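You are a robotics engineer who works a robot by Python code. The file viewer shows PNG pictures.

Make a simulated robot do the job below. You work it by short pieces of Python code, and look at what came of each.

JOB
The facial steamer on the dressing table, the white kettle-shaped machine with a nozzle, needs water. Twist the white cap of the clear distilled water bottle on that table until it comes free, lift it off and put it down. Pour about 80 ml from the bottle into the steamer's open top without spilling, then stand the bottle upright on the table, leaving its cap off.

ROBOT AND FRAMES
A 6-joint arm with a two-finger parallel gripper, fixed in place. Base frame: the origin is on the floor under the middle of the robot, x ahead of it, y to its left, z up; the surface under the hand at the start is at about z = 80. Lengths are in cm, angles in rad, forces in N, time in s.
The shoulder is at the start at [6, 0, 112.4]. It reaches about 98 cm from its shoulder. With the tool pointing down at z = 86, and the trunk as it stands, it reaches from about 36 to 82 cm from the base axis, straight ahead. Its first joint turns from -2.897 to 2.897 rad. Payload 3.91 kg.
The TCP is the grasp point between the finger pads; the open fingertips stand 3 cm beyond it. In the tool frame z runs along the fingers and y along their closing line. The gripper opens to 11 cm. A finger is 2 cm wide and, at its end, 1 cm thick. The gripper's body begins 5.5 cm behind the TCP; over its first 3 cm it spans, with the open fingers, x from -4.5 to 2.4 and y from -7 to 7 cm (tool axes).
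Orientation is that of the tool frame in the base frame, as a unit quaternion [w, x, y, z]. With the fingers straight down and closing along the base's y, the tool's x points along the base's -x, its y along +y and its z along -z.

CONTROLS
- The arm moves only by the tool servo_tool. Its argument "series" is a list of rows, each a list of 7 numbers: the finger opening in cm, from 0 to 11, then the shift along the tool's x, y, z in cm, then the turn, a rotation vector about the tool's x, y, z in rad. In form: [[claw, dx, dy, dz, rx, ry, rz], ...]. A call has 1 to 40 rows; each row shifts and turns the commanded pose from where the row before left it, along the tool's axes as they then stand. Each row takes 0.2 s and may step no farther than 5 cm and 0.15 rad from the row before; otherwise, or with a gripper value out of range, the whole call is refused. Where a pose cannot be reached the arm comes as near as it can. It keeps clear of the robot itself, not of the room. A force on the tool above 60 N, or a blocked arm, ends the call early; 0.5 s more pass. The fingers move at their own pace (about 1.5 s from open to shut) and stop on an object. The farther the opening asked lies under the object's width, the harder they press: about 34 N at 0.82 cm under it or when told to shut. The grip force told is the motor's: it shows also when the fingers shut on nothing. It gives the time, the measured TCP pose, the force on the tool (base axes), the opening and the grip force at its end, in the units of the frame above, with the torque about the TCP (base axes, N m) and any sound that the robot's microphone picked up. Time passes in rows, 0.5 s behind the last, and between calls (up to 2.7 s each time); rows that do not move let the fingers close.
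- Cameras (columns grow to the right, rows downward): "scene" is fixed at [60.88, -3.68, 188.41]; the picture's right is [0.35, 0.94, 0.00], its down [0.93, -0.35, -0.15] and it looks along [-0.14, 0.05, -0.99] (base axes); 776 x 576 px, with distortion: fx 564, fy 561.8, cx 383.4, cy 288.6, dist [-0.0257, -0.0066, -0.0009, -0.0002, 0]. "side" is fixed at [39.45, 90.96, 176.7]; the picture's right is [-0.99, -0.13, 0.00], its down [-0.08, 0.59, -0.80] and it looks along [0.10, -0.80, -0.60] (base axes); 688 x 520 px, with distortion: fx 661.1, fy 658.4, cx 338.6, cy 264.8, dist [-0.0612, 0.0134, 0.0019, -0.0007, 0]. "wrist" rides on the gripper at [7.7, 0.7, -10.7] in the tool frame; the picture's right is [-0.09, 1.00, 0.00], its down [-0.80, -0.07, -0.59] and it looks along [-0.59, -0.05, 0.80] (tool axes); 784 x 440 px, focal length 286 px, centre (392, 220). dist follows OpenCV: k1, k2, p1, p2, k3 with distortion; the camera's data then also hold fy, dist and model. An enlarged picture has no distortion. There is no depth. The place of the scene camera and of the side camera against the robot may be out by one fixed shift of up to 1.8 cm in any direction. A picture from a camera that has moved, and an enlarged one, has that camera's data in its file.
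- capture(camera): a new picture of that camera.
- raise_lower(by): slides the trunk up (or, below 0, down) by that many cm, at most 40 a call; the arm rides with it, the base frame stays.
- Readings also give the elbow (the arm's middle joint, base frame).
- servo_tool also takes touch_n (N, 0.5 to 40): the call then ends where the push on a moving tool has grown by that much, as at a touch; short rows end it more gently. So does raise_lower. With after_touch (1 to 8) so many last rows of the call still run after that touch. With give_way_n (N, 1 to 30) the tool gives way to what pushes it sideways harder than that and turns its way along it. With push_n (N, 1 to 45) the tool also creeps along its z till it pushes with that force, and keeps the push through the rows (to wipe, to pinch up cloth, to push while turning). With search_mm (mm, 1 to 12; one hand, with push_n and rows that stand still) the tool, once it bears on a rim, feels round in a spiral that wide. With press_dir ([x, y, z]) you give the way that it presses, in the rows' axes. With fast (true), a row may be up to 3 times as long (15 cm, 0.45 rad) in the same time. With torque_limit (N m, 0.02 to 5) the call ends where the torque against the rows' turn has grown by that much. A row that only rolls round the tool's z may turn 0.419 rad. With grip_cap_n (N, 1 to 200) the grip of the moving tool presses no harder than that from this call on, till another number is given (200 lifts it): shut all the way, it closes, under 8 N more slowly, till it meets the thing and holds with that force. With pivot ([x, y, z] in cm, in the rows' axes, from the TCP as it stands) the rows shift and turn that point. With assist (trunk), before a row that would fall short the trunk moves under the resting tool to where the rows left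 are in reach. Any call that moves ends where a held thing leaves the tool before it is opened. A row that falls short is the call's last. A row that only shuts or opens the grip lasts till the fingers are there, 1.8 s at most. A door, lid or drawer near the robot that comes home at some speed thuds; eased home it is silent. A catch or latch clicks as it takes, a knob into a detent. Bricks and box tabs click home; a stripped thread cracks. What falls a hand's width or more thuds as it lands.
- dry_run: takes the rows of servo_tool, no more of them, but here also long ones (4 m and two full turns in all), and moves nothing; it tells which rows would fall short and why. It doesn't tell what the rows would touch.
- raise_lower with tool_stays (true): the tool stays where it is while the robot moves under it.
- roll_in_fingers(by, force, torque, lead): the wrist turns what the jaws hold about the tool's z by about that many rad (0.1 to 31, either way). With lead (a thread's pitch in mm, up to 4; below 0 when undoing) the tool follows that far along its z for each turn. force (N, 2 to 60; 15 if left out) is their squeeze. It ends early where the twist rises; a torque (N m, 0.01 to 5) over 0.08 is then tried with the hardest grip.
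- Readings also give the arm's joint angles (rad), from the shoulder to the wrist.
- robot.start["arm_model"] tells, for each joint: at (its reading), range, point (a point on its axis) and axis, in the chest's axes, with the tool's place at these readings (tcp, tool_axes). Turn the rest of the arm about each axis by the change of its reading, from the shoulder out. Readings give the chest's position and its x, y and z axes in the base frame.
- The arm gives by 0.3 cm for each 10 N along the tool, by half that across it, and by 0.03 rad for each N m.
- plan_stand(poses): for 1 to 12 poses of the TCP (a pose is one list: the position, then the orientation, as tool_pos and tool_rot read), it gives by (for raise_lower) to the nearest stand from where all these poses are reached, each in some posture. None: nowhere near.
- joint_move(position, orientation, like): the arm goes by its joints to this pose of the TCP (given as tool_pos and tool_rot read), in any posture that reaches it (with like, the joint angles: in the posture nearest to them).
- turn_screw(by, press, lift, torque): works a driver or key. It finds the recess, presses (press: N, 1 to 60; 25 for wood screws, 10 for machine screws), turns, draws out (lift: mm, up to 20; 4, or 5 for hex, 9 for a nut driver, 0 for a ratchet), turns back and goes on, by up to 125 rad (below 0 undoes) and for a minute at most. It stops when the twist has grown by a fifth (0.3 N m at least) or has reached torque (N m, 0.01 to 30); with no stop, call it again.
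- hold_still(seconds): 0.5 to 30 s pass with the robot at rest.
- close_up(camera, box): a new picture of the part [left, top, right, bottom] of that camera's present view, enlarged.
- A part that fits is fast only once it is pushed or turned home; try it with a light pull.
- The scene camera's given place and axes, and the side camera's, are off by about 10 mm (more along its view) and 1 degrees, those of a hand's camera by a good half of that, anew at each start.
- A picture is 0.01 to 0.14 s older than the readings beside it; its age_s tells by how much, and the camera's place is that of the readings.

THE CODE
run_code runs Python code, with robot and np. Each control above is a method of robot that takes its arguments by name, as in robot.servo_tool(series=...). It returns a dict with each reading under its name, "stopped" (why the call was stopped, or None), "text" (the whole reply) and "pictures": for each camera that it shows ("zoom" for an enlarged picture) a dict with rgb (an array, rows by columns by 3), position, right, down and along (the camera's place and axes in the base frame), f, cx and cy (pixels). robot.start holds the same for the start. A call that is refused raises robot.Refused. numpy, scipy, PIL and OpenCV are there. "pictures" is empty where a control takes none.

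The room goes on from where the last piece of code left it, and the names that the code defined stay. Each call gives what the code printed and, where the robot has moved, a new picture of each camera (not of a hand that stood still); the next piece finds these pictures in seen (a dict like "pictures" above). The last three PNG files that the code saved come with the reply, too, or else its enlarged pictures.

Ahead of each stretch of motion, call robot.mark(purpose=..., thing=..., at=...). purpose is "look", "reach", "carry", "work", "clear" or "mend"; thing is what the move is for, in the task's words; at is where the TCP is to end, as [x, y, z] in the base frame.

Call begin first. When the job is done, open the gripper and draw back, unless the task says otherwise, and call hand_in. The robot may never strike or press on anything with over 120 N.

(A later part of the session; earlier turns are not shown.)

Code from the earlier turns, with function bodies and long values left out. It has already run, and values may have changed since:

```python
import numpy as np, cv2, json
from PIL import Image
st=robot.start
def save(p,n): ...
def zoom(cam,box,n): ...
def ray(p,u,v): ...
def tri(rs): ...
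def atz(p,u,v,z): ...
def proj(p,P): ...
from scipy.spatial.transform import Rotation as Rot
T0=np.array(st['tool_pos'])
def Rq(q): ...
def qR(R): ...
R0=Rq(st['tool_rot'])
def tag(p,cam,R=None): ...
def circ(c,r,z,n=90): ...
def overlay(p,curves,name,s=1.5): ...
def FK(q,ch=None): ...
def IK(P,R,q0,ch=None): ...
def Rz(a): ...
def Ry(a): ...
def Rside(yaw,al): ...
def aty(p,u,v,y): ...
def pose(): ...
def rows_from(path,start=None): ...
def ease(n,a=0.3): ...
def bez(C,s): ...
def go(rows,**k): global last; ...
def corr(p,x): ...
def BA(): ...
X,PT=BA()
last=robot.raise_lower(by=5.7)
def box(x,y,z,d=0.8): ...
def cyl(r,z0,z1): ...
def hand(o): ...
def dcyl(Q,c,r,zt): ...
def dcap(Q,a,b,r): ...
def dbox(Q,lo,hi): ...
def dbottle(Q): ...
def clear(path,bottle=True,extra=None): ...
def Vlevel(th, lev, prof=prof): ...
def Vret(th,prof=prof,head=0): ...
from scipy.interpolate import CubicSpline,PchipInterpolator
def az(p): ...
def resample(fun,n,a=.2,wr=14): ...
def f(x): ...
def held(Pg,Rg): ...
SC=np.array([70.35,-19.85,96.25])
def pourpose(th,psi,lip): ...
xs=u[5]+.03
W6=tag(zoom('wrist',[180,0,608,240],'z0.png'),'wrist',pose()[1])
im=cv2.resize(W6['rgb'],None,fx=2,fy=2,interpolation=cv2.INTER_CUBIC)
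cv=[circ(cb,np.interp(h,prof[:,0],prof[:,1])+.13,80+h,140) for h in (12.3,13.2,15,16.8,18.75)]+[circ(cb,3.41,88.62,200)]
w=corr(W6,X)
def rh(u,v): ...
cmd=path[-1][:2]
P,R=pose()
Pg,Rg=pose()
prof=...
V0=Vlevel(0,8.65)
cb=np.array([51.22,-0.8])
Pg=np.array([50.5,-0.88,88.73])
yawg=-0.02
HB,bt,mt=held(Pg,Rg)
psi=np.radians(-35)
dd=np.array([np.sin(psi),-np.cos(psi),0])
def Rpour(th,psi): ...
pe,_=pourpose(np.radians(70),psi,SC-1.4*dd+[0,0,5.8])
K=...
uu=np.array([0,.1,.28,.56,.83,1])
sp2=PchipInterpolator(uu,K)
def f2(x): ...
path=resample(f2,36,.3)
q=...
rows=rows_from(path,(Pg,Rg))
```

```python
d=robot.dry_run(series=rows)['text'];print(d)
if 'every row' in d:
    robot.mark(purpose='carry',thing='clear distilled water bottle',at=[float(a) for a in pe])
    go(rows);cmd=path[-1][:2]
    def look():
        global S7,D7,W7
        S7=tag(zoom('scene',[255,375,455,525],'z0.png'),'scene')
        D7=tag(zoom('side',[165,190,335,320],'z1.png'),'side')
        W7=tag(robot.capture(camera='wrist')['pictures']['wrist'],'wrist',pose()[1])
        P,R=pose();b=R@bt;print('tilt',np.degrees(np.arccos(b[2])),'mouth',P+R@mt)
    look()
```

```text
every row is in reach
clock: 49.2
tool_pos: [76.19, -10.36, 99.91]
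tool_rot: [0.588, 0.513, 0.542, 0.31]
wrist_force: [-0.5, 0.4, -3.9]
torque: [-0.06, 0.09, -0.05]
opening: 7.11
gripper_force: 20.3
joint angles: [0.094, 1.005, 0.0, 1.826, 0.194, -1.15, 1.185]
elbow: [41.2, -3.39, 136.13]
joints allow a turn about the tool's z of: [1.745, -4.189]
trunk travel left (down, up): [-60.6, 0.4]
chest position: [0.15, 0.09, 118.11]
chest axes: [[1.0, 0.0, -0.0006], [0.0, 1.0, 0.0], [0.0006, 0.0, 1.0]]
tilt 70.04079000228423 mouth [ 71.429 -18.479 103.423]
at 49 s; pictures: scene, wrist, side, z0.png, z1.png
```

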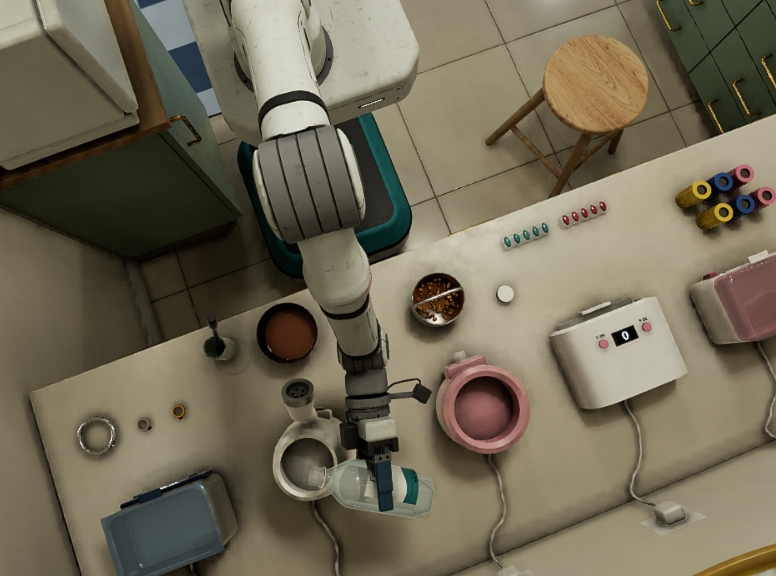

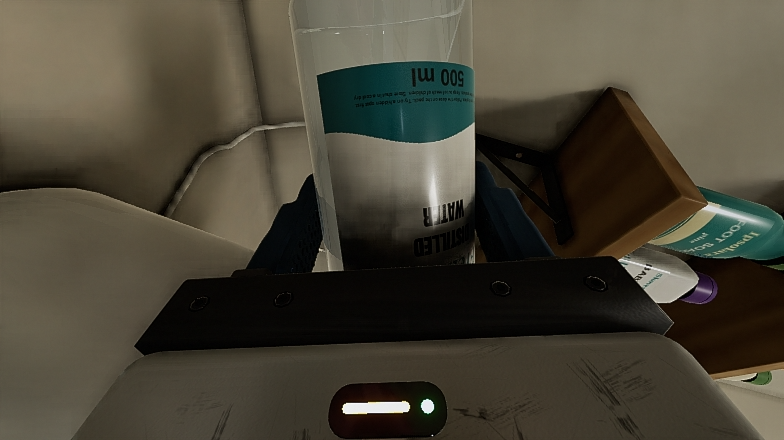

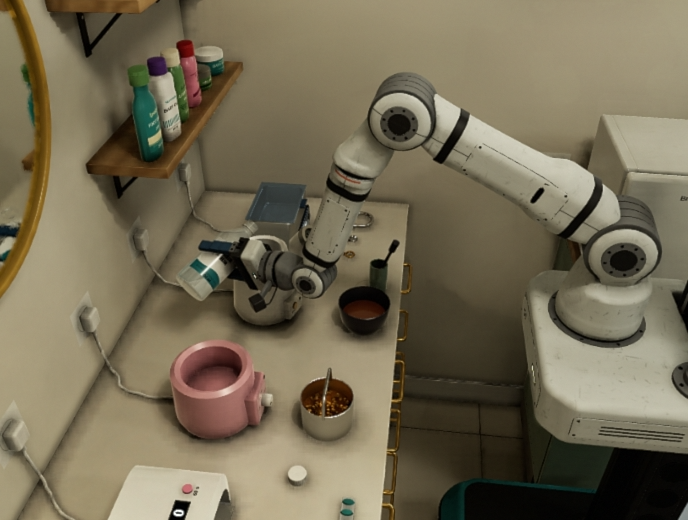

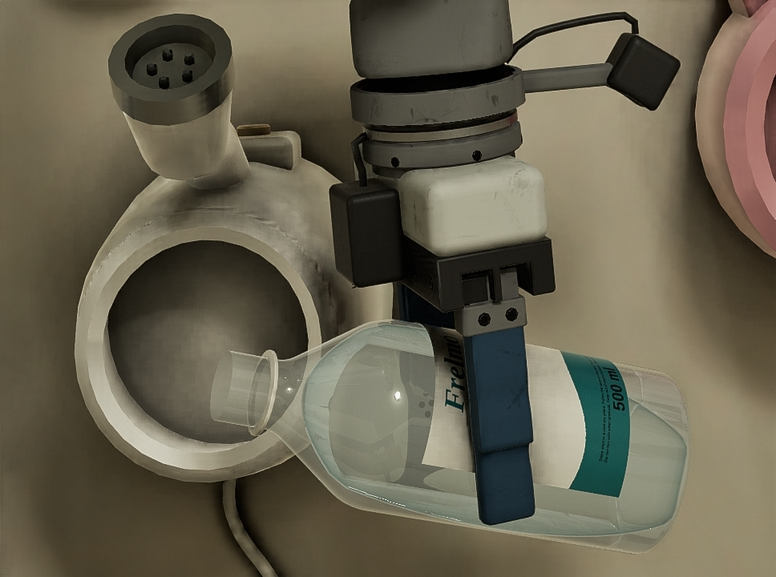

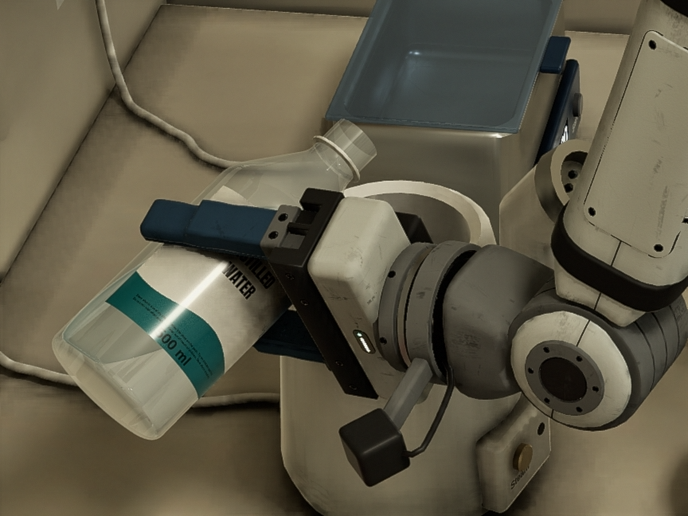

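```python
from scipy.optimize import brentq
def bframe(P,R):
    b=R@bt;base=P+R@mt-18.75*b;x=-np.array([0,0,1.])+b*b[2];x/=np.linalg.norm(x);return base,x,np.cross(b,x),b
def bring(P,R,r,h,n=60):
    o,x,y,b=bframe(P,R);t=np.linspace(0,2*np.pi,n)[:,None];return o+h*b+r*(np.cos(t)*x+np.sin(t)*y)
def wline(P,R,V):
    o,x,y,b=bframe(P,R);th=np.arccos(b[2]);lev=brentq(lambda l:Vlevel(th,l)-V,-5,20)
    h=np.linspace(.2,18.8,190);r=np.interp(h,prof[:,0],prof[:,1]);xx=(h*np.cos(th)-lev)/np.sin(th);m=np.abs(xx)<r
    h,r,xx=h[m,None],r[m,None],xx[m,None];yy=np.sqrt(r*r-xx*xx)
    return np.vstack([o+h*b+xx*x+yy*y,o+h*b+xx*x-yy*y])
P,R=pose()
print(tri([ray(corr(S7,X),264,392),ray(corr(D7,X),337,158)]),P+R@mt-1.65*(R@bt))
cv=[wline(P,R,V0),bring(P,R,1.57,17.1),bring(P,R,1.26,18.75),bring(P,R,3.55,.6),circ(SC,4.25,SC[2])]
overlay(S7,cv,'z0.png',2);overlay(D7,cv,'z1.png',2)
r=robot.hold_still(seconds=4);print(r['text']);F0=r['mean force'] if 'mean force' in r else None;print(r.keys())
```

```text
(array([ 72.089, -17.06 , 102.992]), [0.0491824656367359, 0.049182465636730364]) [ 72.313 -17.205 102.86 ]
clock: 53.2
tool_pos: [76.18, -10.34, 99.92]
tool_rot: [0.588, 0.513, 0.542, 0.31]
wrist_force: [0.0, -0.4, -3.5]
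mean force: [-0.07, 0.14, -3.32]
torque: [-0.03, 0.09, 0.03]
opening: 7.11
gripper_force: 20.1
joint angles: [0.094, 1.005, 0.0, 1.826, 0.194, -1.15, 1.185]
elbow: [41.2, -3.39, 136.13]
trunk travel left (down, up): [-60.6, 0.4]
chest position: [0.14, 0.09, 118.11]
chest axes: [[1.0, 0.0, -0.0005], [0.0, 1.0, 0.0], [0.0005, 0.0, 1.0]]
dict_keys(['stopped', 'text', 'clock', 'tool_pos', 'tool_rot', 'wrist_force', 'mean force', 'torque', 'opening', 'gripper_force', 'joint angles', 'elbow', 'trunk travel left (down, up)', 'chest position', 'chest axes', 'pictures'])
at 53 s; pictures: scene, wrist, side, z0.png, z1.png
```

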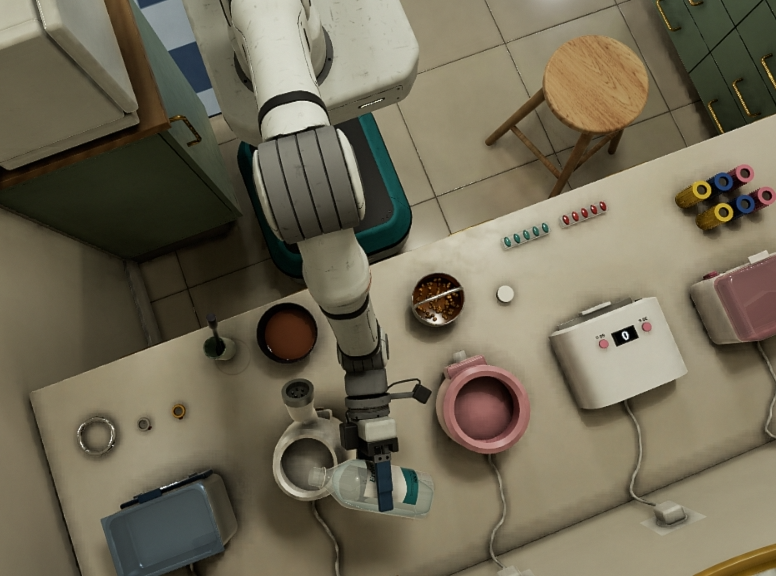

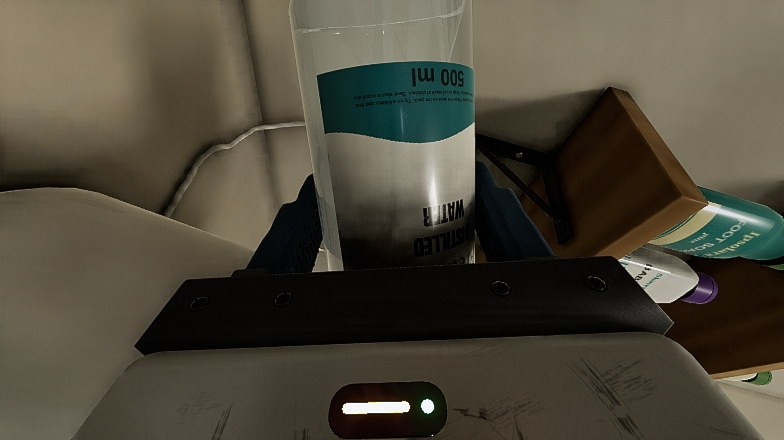

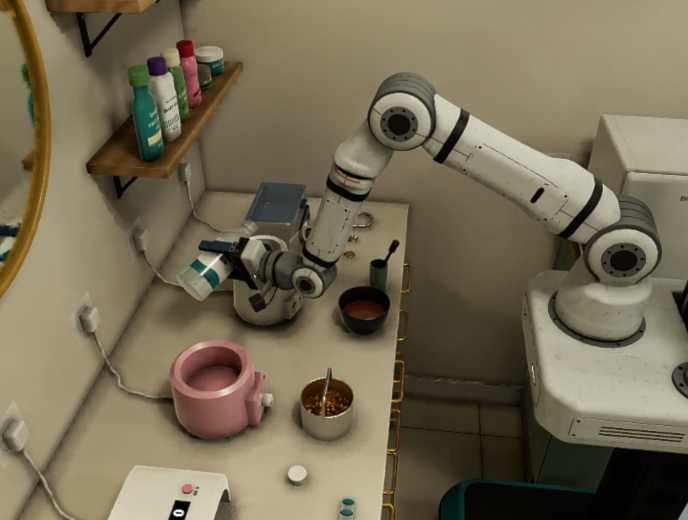

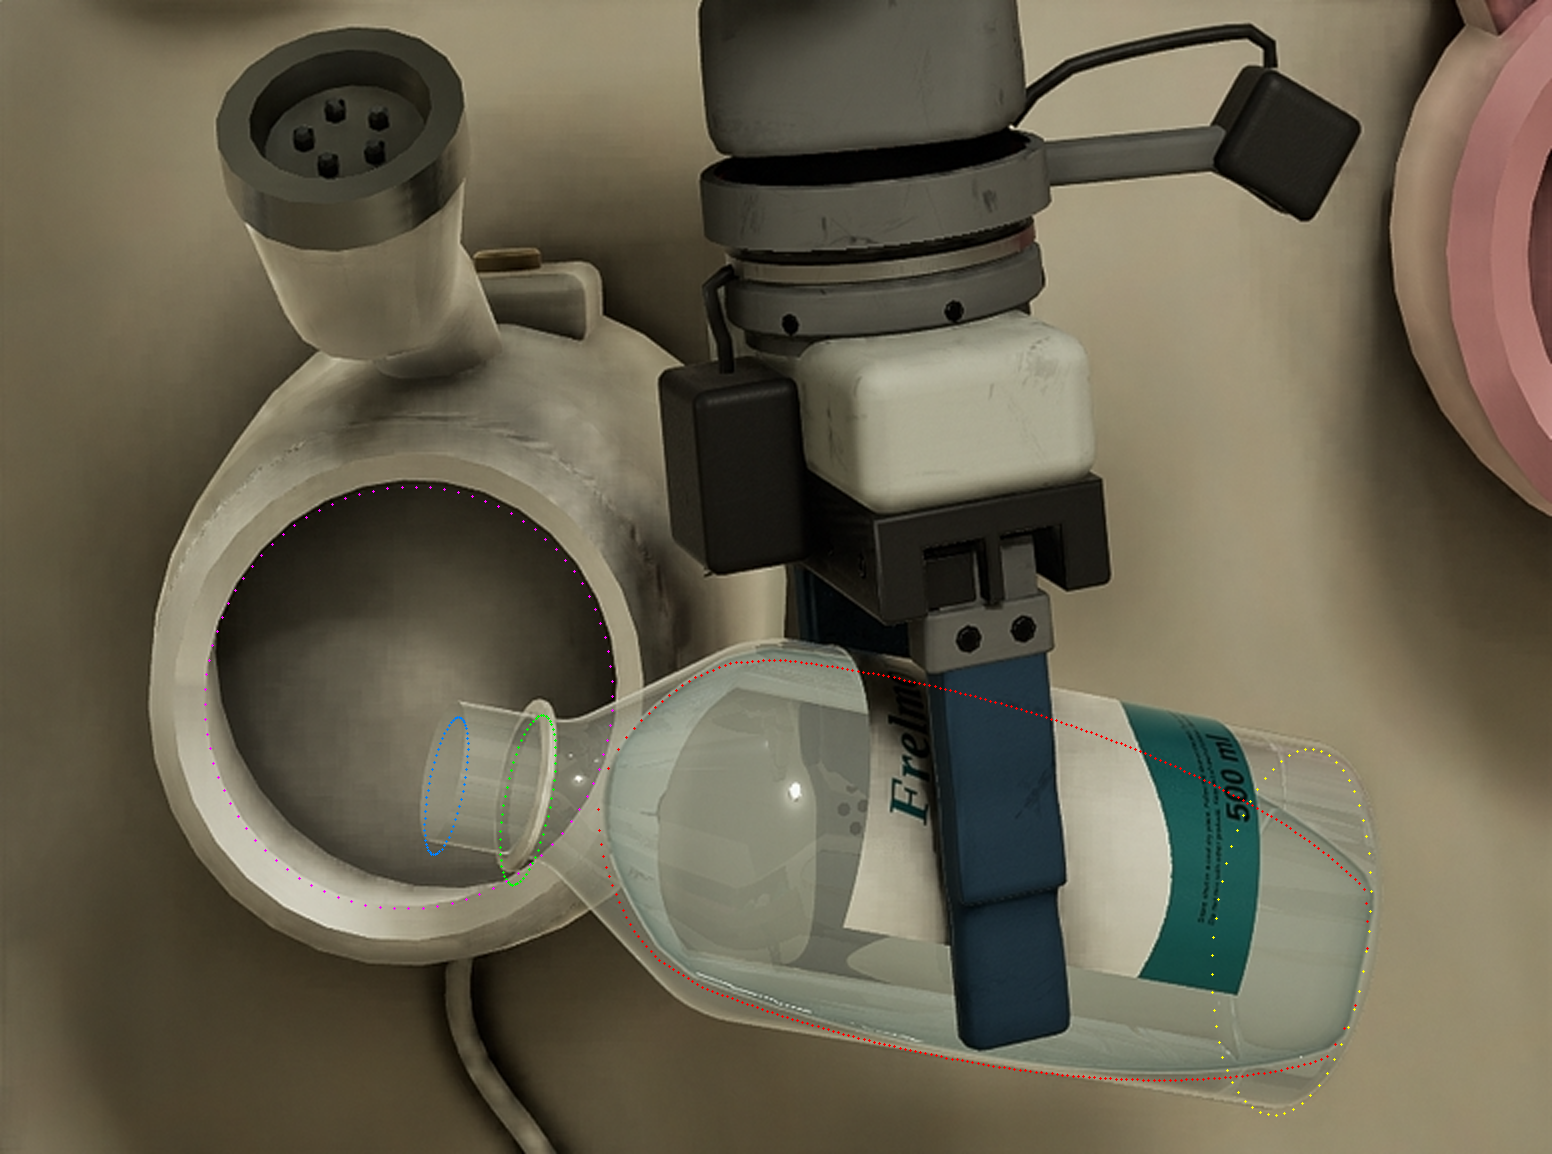

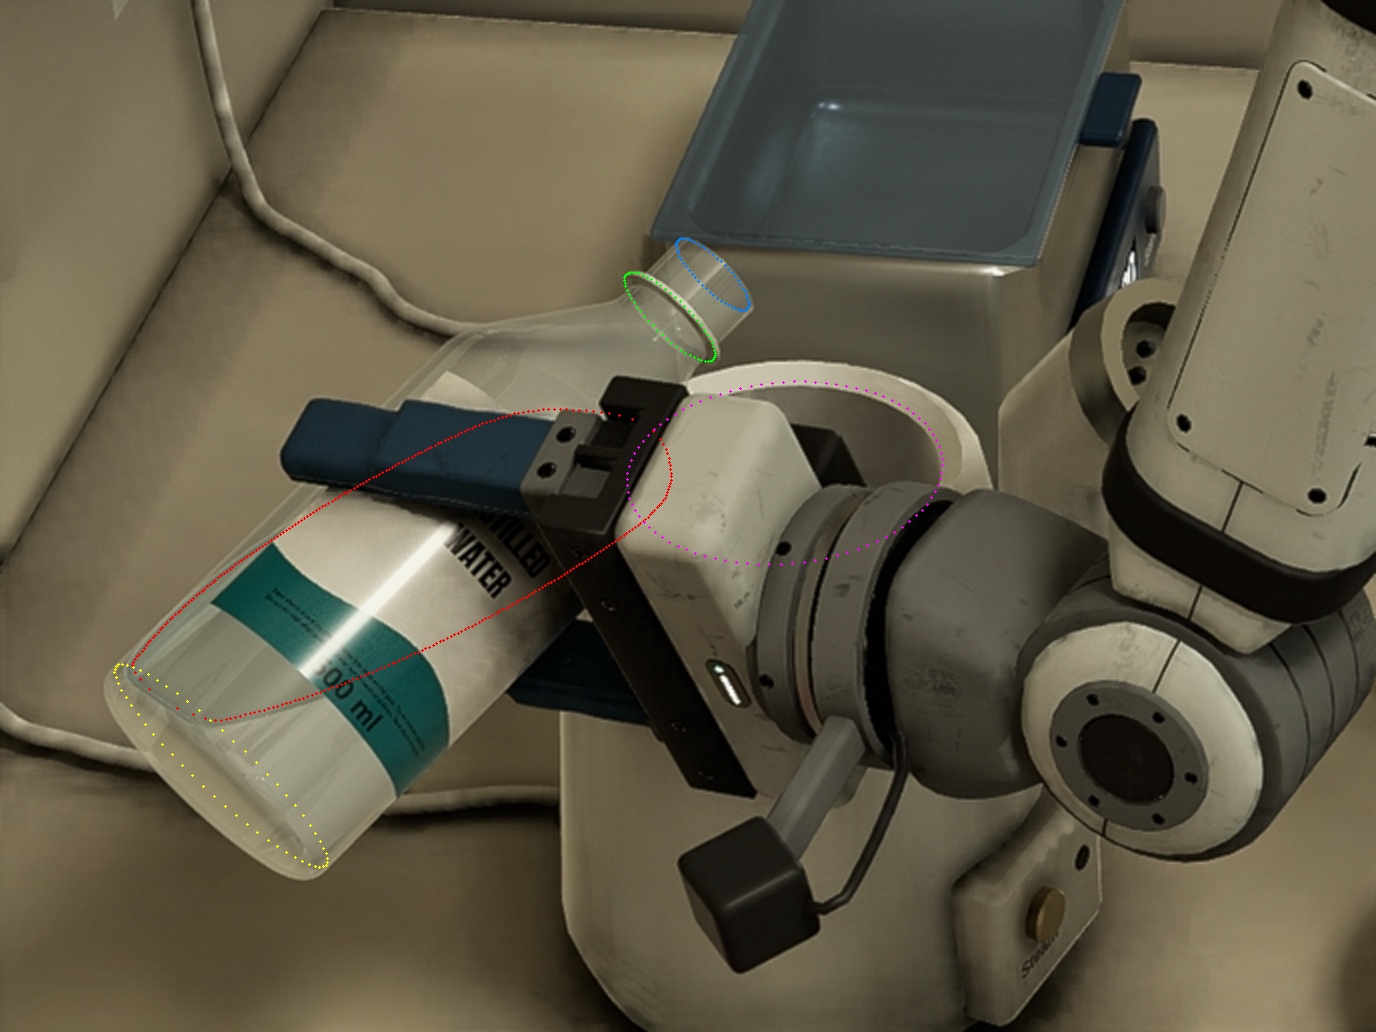

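```python
last=r
def lipz(t): return float(np.interp(t,[70,75,80,83,87],[5.8,4.8,3.9,3.55,3.3]))
def pp(t): return pourpose(np.radians(t),psi,SC-1.4*dd+[0,0,lipz(t)])
v=np.r_[.3,.7,1,1.2,1.2,1.2,1.15,1.05,.95,.8,.7,.6,.5,.4,.35,.3,.25,.2,.15,.1];ts=70+13*np.cumsum(v)/v.sum()
path=[(*pp(t),7.1) for t in ts];print(clear(path+[(*pp(87),7.1)],False,HB))
rows=rows_from(path,cmd)
for r in rows:r[0]=0
robot.mark(purpose='work',thing='water from the bottle into the facial steamer',at=[float(a) for a in pp(85.6)[0]])
go(rows);cmd=path[-1][:2];look()
P,R=pose()
overlay(S7,[wline(P,R,V0-25)],'z2.png',2)
```

```text
{('fing', 'steamer'): (2.68, 0), ('body', 'steamer'): (1.69, 17), ('body', 'nozzle'): (2.68, 0), ('held', 'steamer'): (1.22, 10)}
clock: 57.3
tool_pos: [76.44, -10.08, 99.94]
tool_rot: [0.57, 0.546, 0.473, 0.39]
wrist_force: [-0.9, -0.5, -3.6]
torque: [-0.03, 0.04, 0.0]
opening: 7.11
gripper_force: 19.9
joint angles: [0.096, 1.038, 0.0, 1.81, 0.171, -1.237, 1.407]
elbow: [41.97, -3.29, 134.93]
joints allow a turn about the tool's z of: [1.571, -4.363]
trunk travel left (down, up): [-60.6, 0.4]
chest position: [0.14, 0.09, 118.11]
chest axes: [[1.0, 0.0, -0.0005], [0.0, 1.0, 0.0], [0.0005, 0.0, 1.0]]
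tilt 82.9010564546551 mouth [ 71.367 -18.648 101.272]
at 58 s; pictures: scene, wrist, side, z0.png, z1.png, z2.png
```

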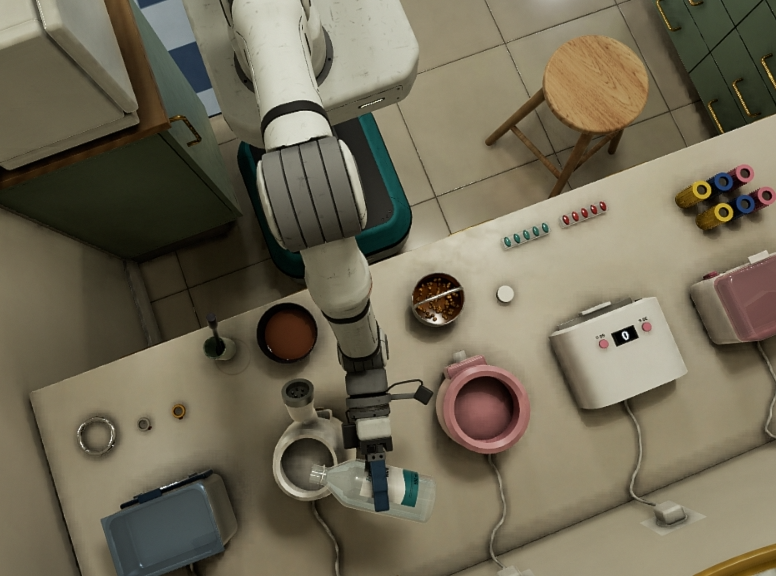

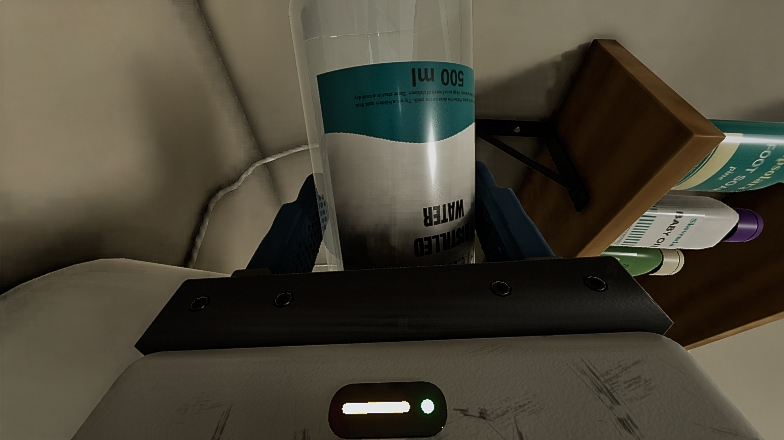

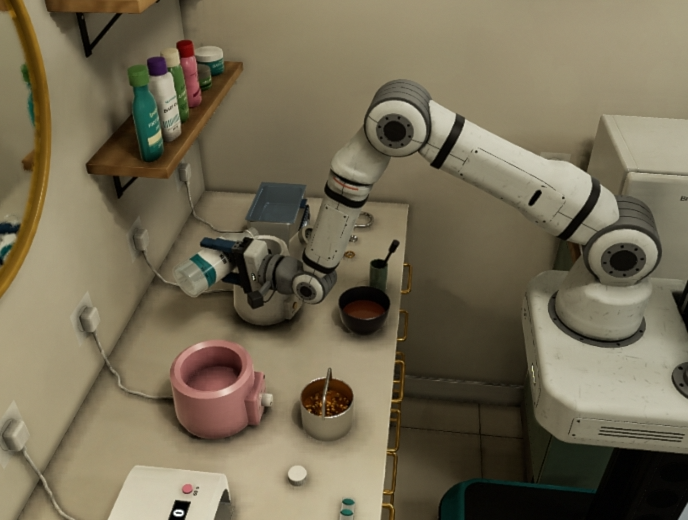

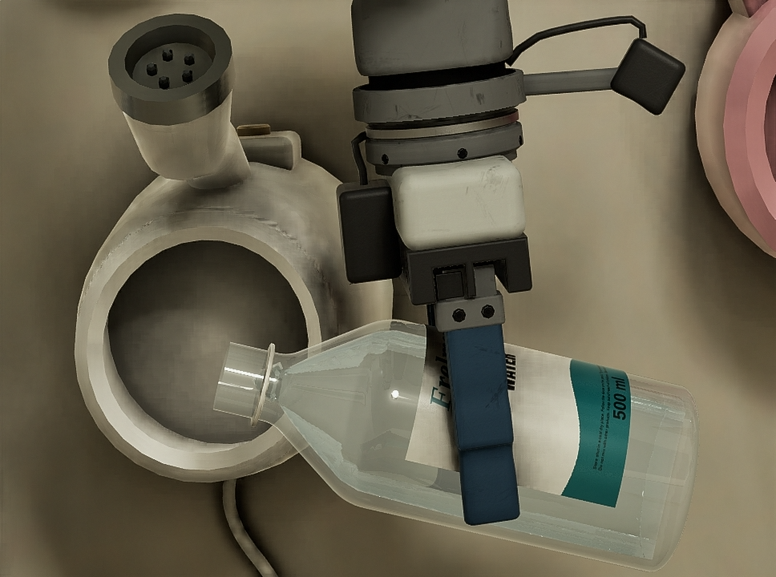

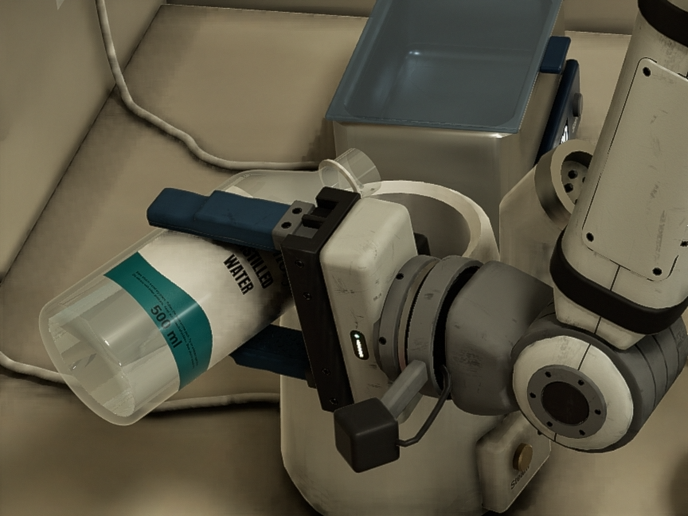

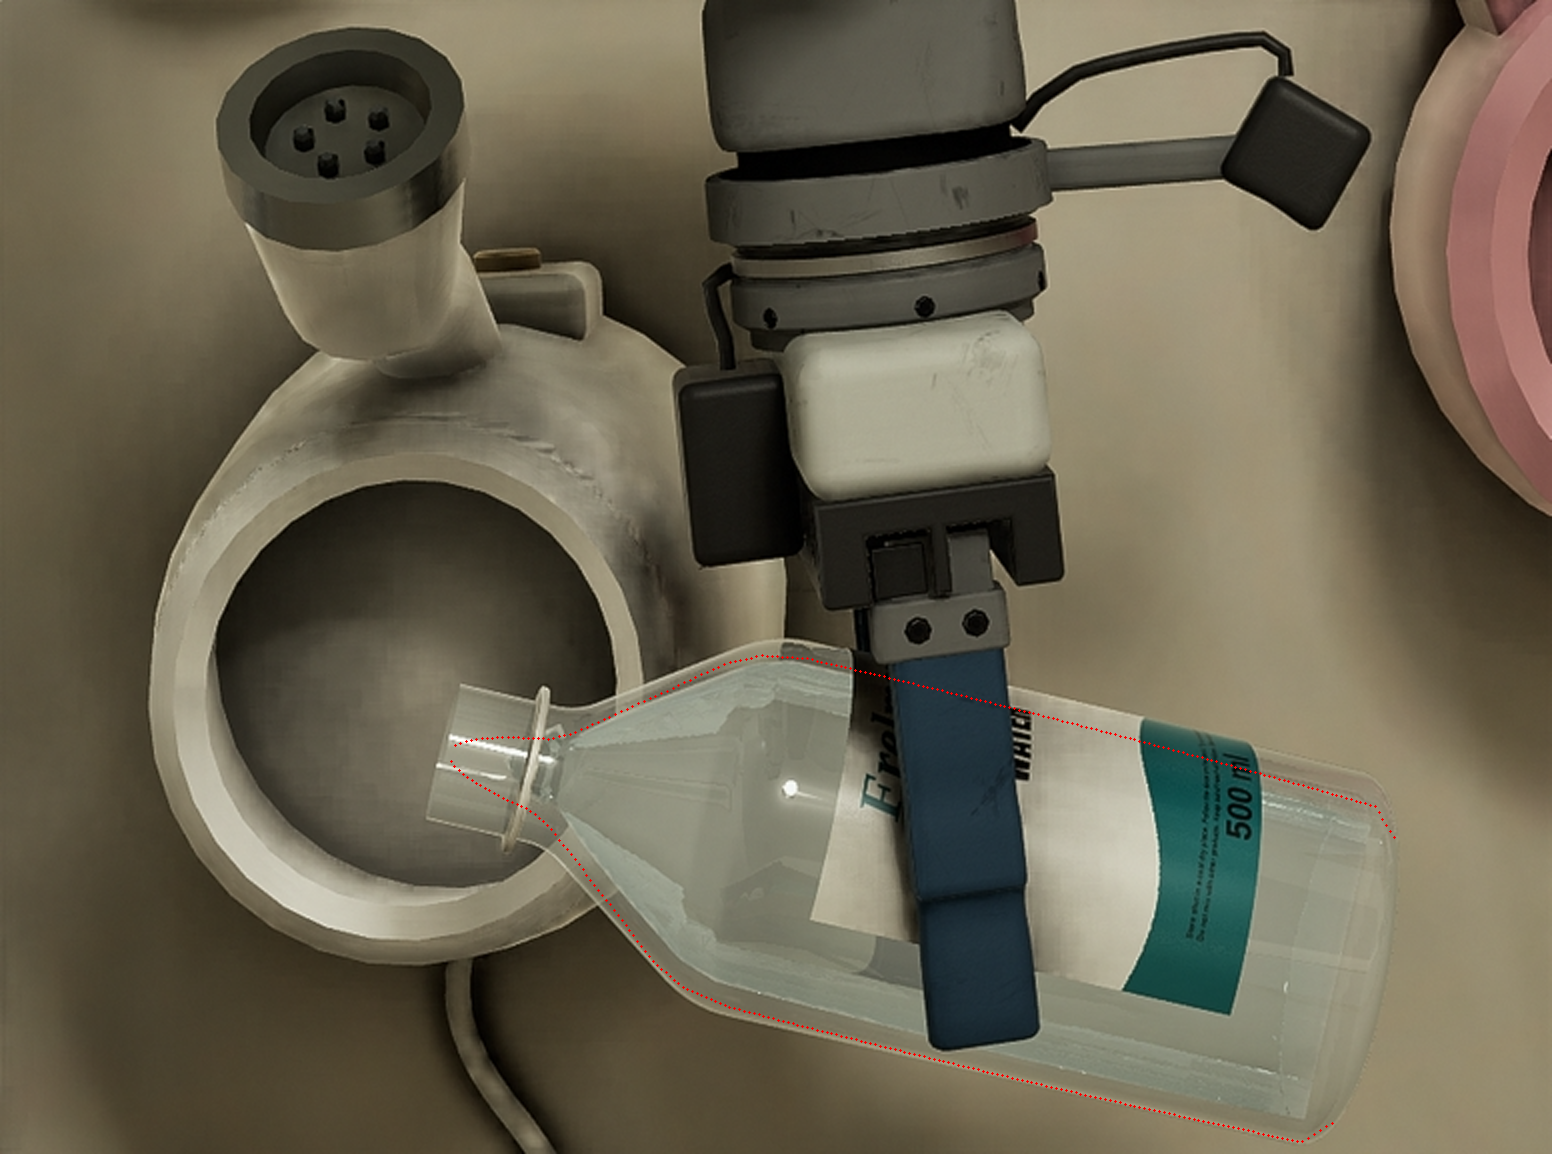

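```python
def weigh(s):
    global last
    last=robot.hold_still(seconds=s);print(last['clock'],last['mean force'],last['torque'],[l for l in last['text'].split('\n') if 'sound' in l or 'heard' in l]);return last['mean force'][2]
weigh(4)
S8=tag(zoom('scene',[262,420,392,516],'z0.png'),'scene')
W8=tag(zoom('wrist',[270,0,500,130],'z1.png'),'wrist',pose()[1])
D8=tag(zoom('side',[170,215,290,305],'z2.png'),'side')
```

```text
61.9 [-0.07, 0.14, -3.3] [-0.04, 0.08, -0.03] []
at 62 s; pictures: scene, wrist, side, z0.png, z1.png, z2.png
```

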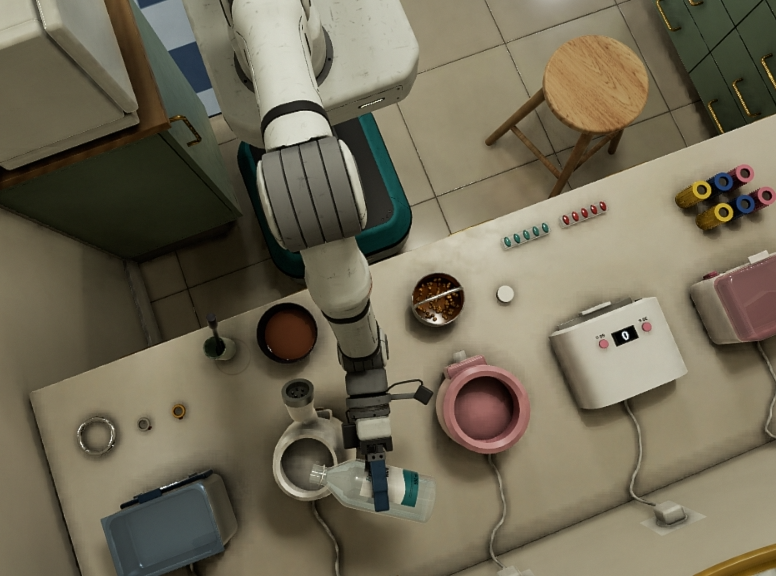

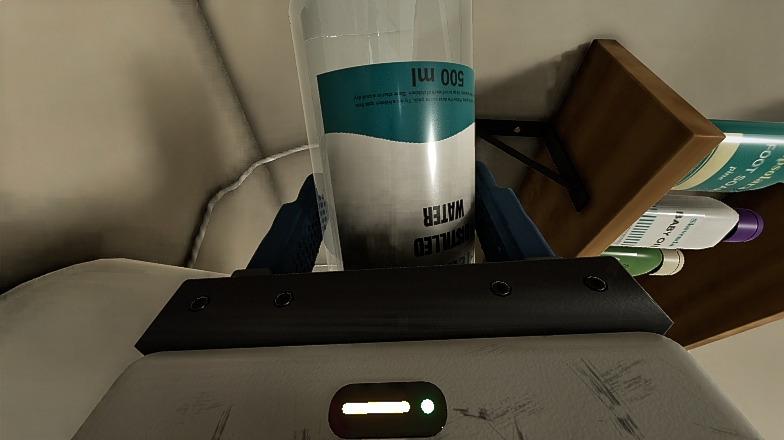

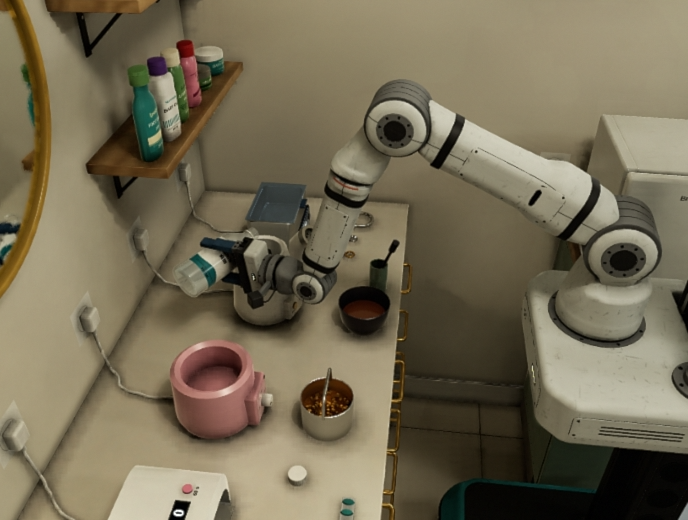

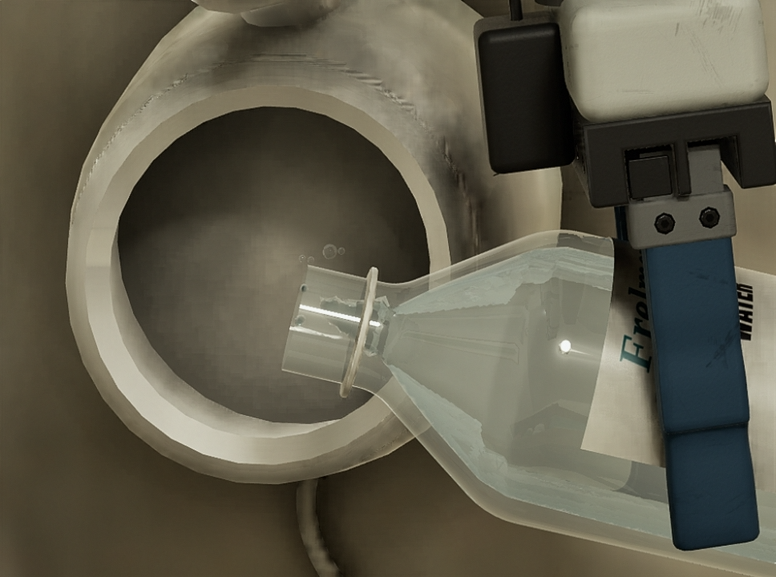

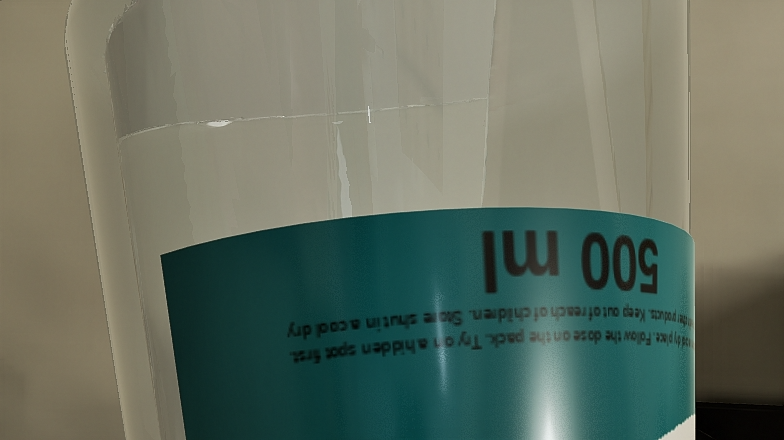

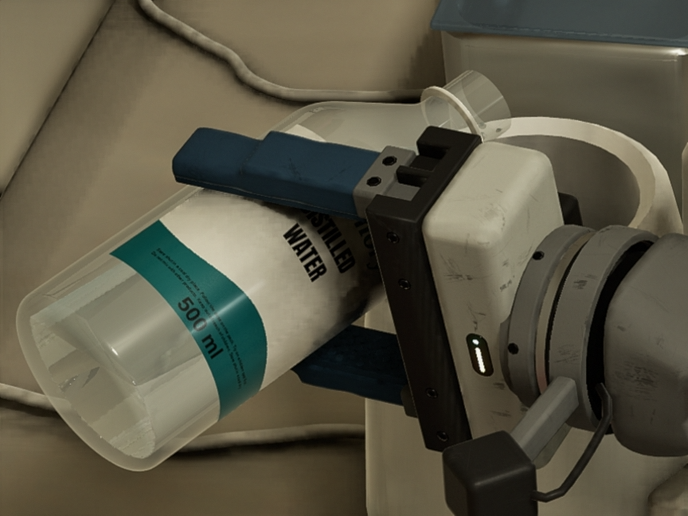

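```python
tcur=83.
def tilt(t1,n):
    global cmd,tcur,last
    path=[(*pp(tcur+(t1-tcur)*s),0) for s in ease(n)]
    last=robot.servo_tool(series=rows_from(path,cmd));cmd=path[-1][:2];tcur=t1
    print('tilt',np.degrees(np.arccos((pose()[1]@bt)[2])),last['stopped'],last['clock'])
tilt(86.0,7)
S8=tag(zoom('scene',[262,420,392,516],'z0.png'),'scene')
for i in range(3):
    ml=(weigh(1.5)+3.32)/.00981;print('ml',ml)
    if ml>68: break
S9=tag(zoom('scene',[262,420,392,516],'z1.png'),'scene')
W9=tag(zoom('wrist',[270,0,500,130],'z2.png'),'wrist',pose()[1])
```

```text
tilt 86.01039034142764 None 63.3
65.6 [0.02, -0.13, -3.1] [-0.02, 0.05, 0.01] []
ml 22.42609582059121
67.3 [-0.07, -0.03, -3.15] [-0.01, 0.08, -0.03] []
ml 17.329255861365947
69.1 [-0.23, 0.09, -2.96] [-0.03, 0.04, 0.01] []
ml 36.69724770642201
at 70 s; pictures: scene, wrist, side, z0.png, z1.png, z2.png
```

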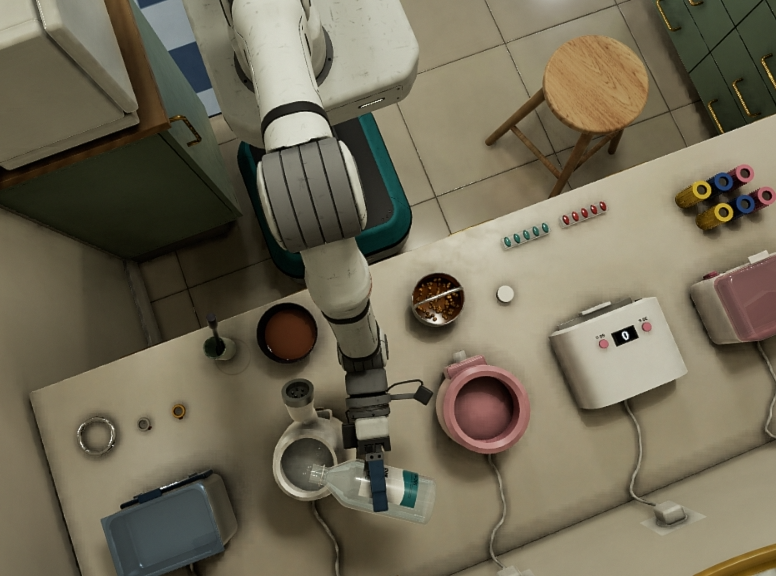

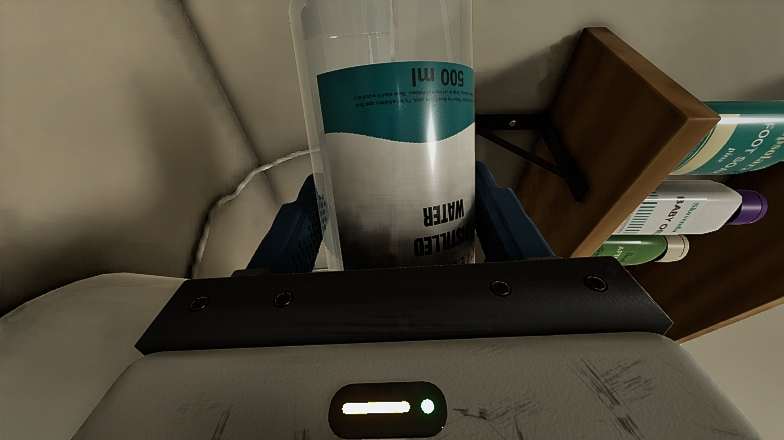

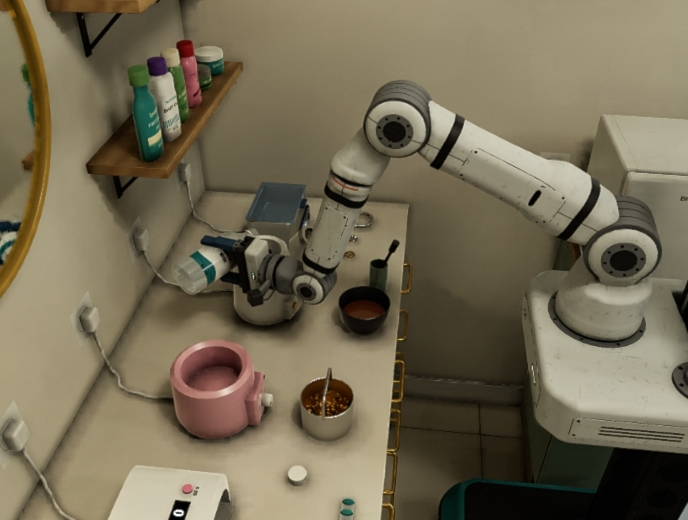

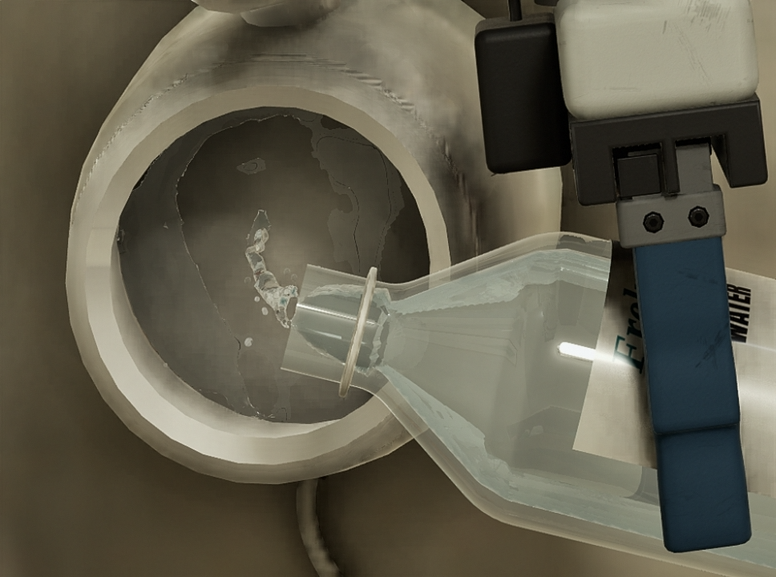

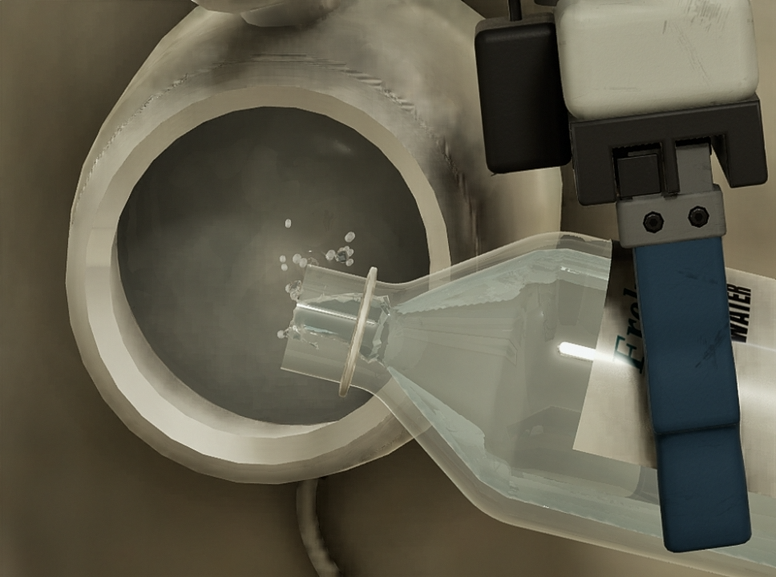

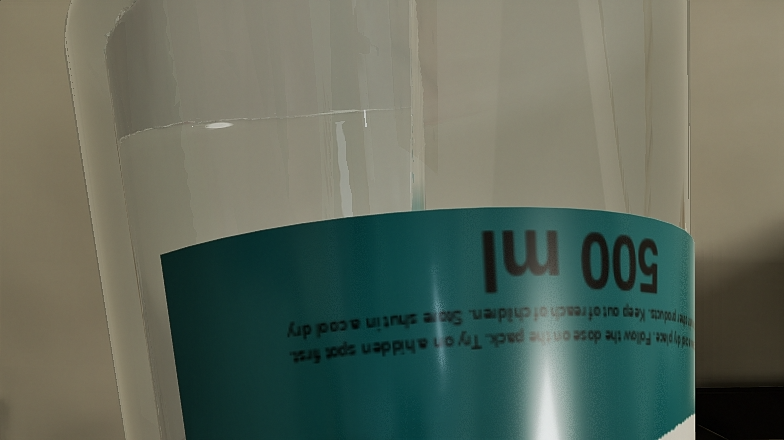

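```python
def level_from(Wp,u,v,rw=3.25):
    w=corr(Wp,X);R=Wp['Rt'];P=Wp['position']-R@(R0.T@(st['pictures']['wrist']['position']-T0))
    o,x,y,b=bframe(P,R);c,d=ray(w,u,v);M=np.array([x,y,b]);c=M@(c-o);d=M@d
    A=d[:2]@d[:2];B=c[:2]@d[:2];Cc=c[:2]@c[:2]-rw*rw;dmin=np.sqrt(c[:2]@c[:2]-B*B/A)
    if dmin>rw: return 'miss',dmin
    p=c+d*(-B-np.sqrt(B*B-A*Cc))/A;th=np.arccos(b[2]);lev=p[2]*np.cos(th)-p[0]*np.sin(th)
    return dict(p=p,dmin=round(dmin,2),th=round(np.degrees(th),2),head=round(lev-(18.8*np.cos(th)-1.2*np.sin(th)),3),V=round(Vlevel(th,lev),1))
print(level_from(W8,80,135,.1),level_from(W8,690,135,.1),level_from(W8,118,135,.1))
print(level_from(W8,488,99));print(level_from(W9,412,108))
W10=tag(zoom('wrist',[270,0,500,130],'z2.png'),'wrist',pose()[1])
S9=tag(zoom('scene',[262,420,392,516],'z1.png'),'scene')
```

```text
('miss', np.float64(3.4906635822836463)) ('miss', np.float64(3.563749874088776)) ('miss', np.float64(3.07764915723882))
{'p': array([-1.125, -3.049,  2.301]), 'dmin': np.float64(1.29), 'th': np.float64(82.9), 'head': np.float64(0.269), 'V': 310.1}
{'p': array([-0.423, -3.222,  2.359]), 'dmin': np.float64(0.38), 'th': np.float64(86.01), 'head': np.float64(0.476), 'V': 270.7}
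at 74 s; pictures: z2.png, z1.png
```

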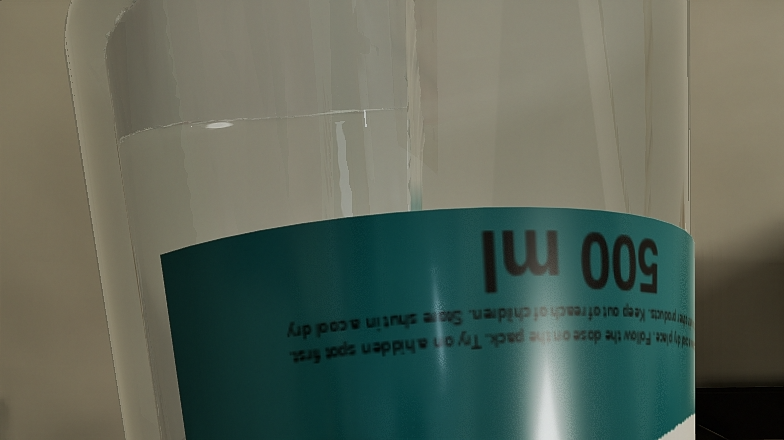

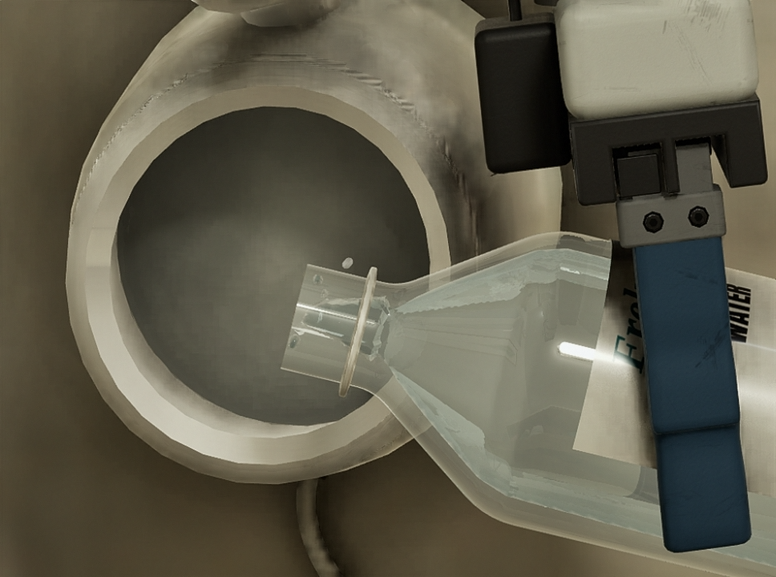

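```python
print((weigh(6)+3.31)/.00981)
W10=tag(zoom('wrist',[270,0,500,130],'z2.png'),'wrist',pose()[1])
print(level_from(W10,407,108))
```

```text
83.1 [0.07, -0.1, -2.93] [-0.02, 0.07, 0.0] []
38.73598369011212
{'p': array([-0.379, -3.228,  2.356]), 'dmin': np.float64(0.32), 'th': np.float64(86.01), 'head': np.float64(0.431), 'V': 265.9}
at 83 s; pictures: scene, wrist, side, z2.png
```

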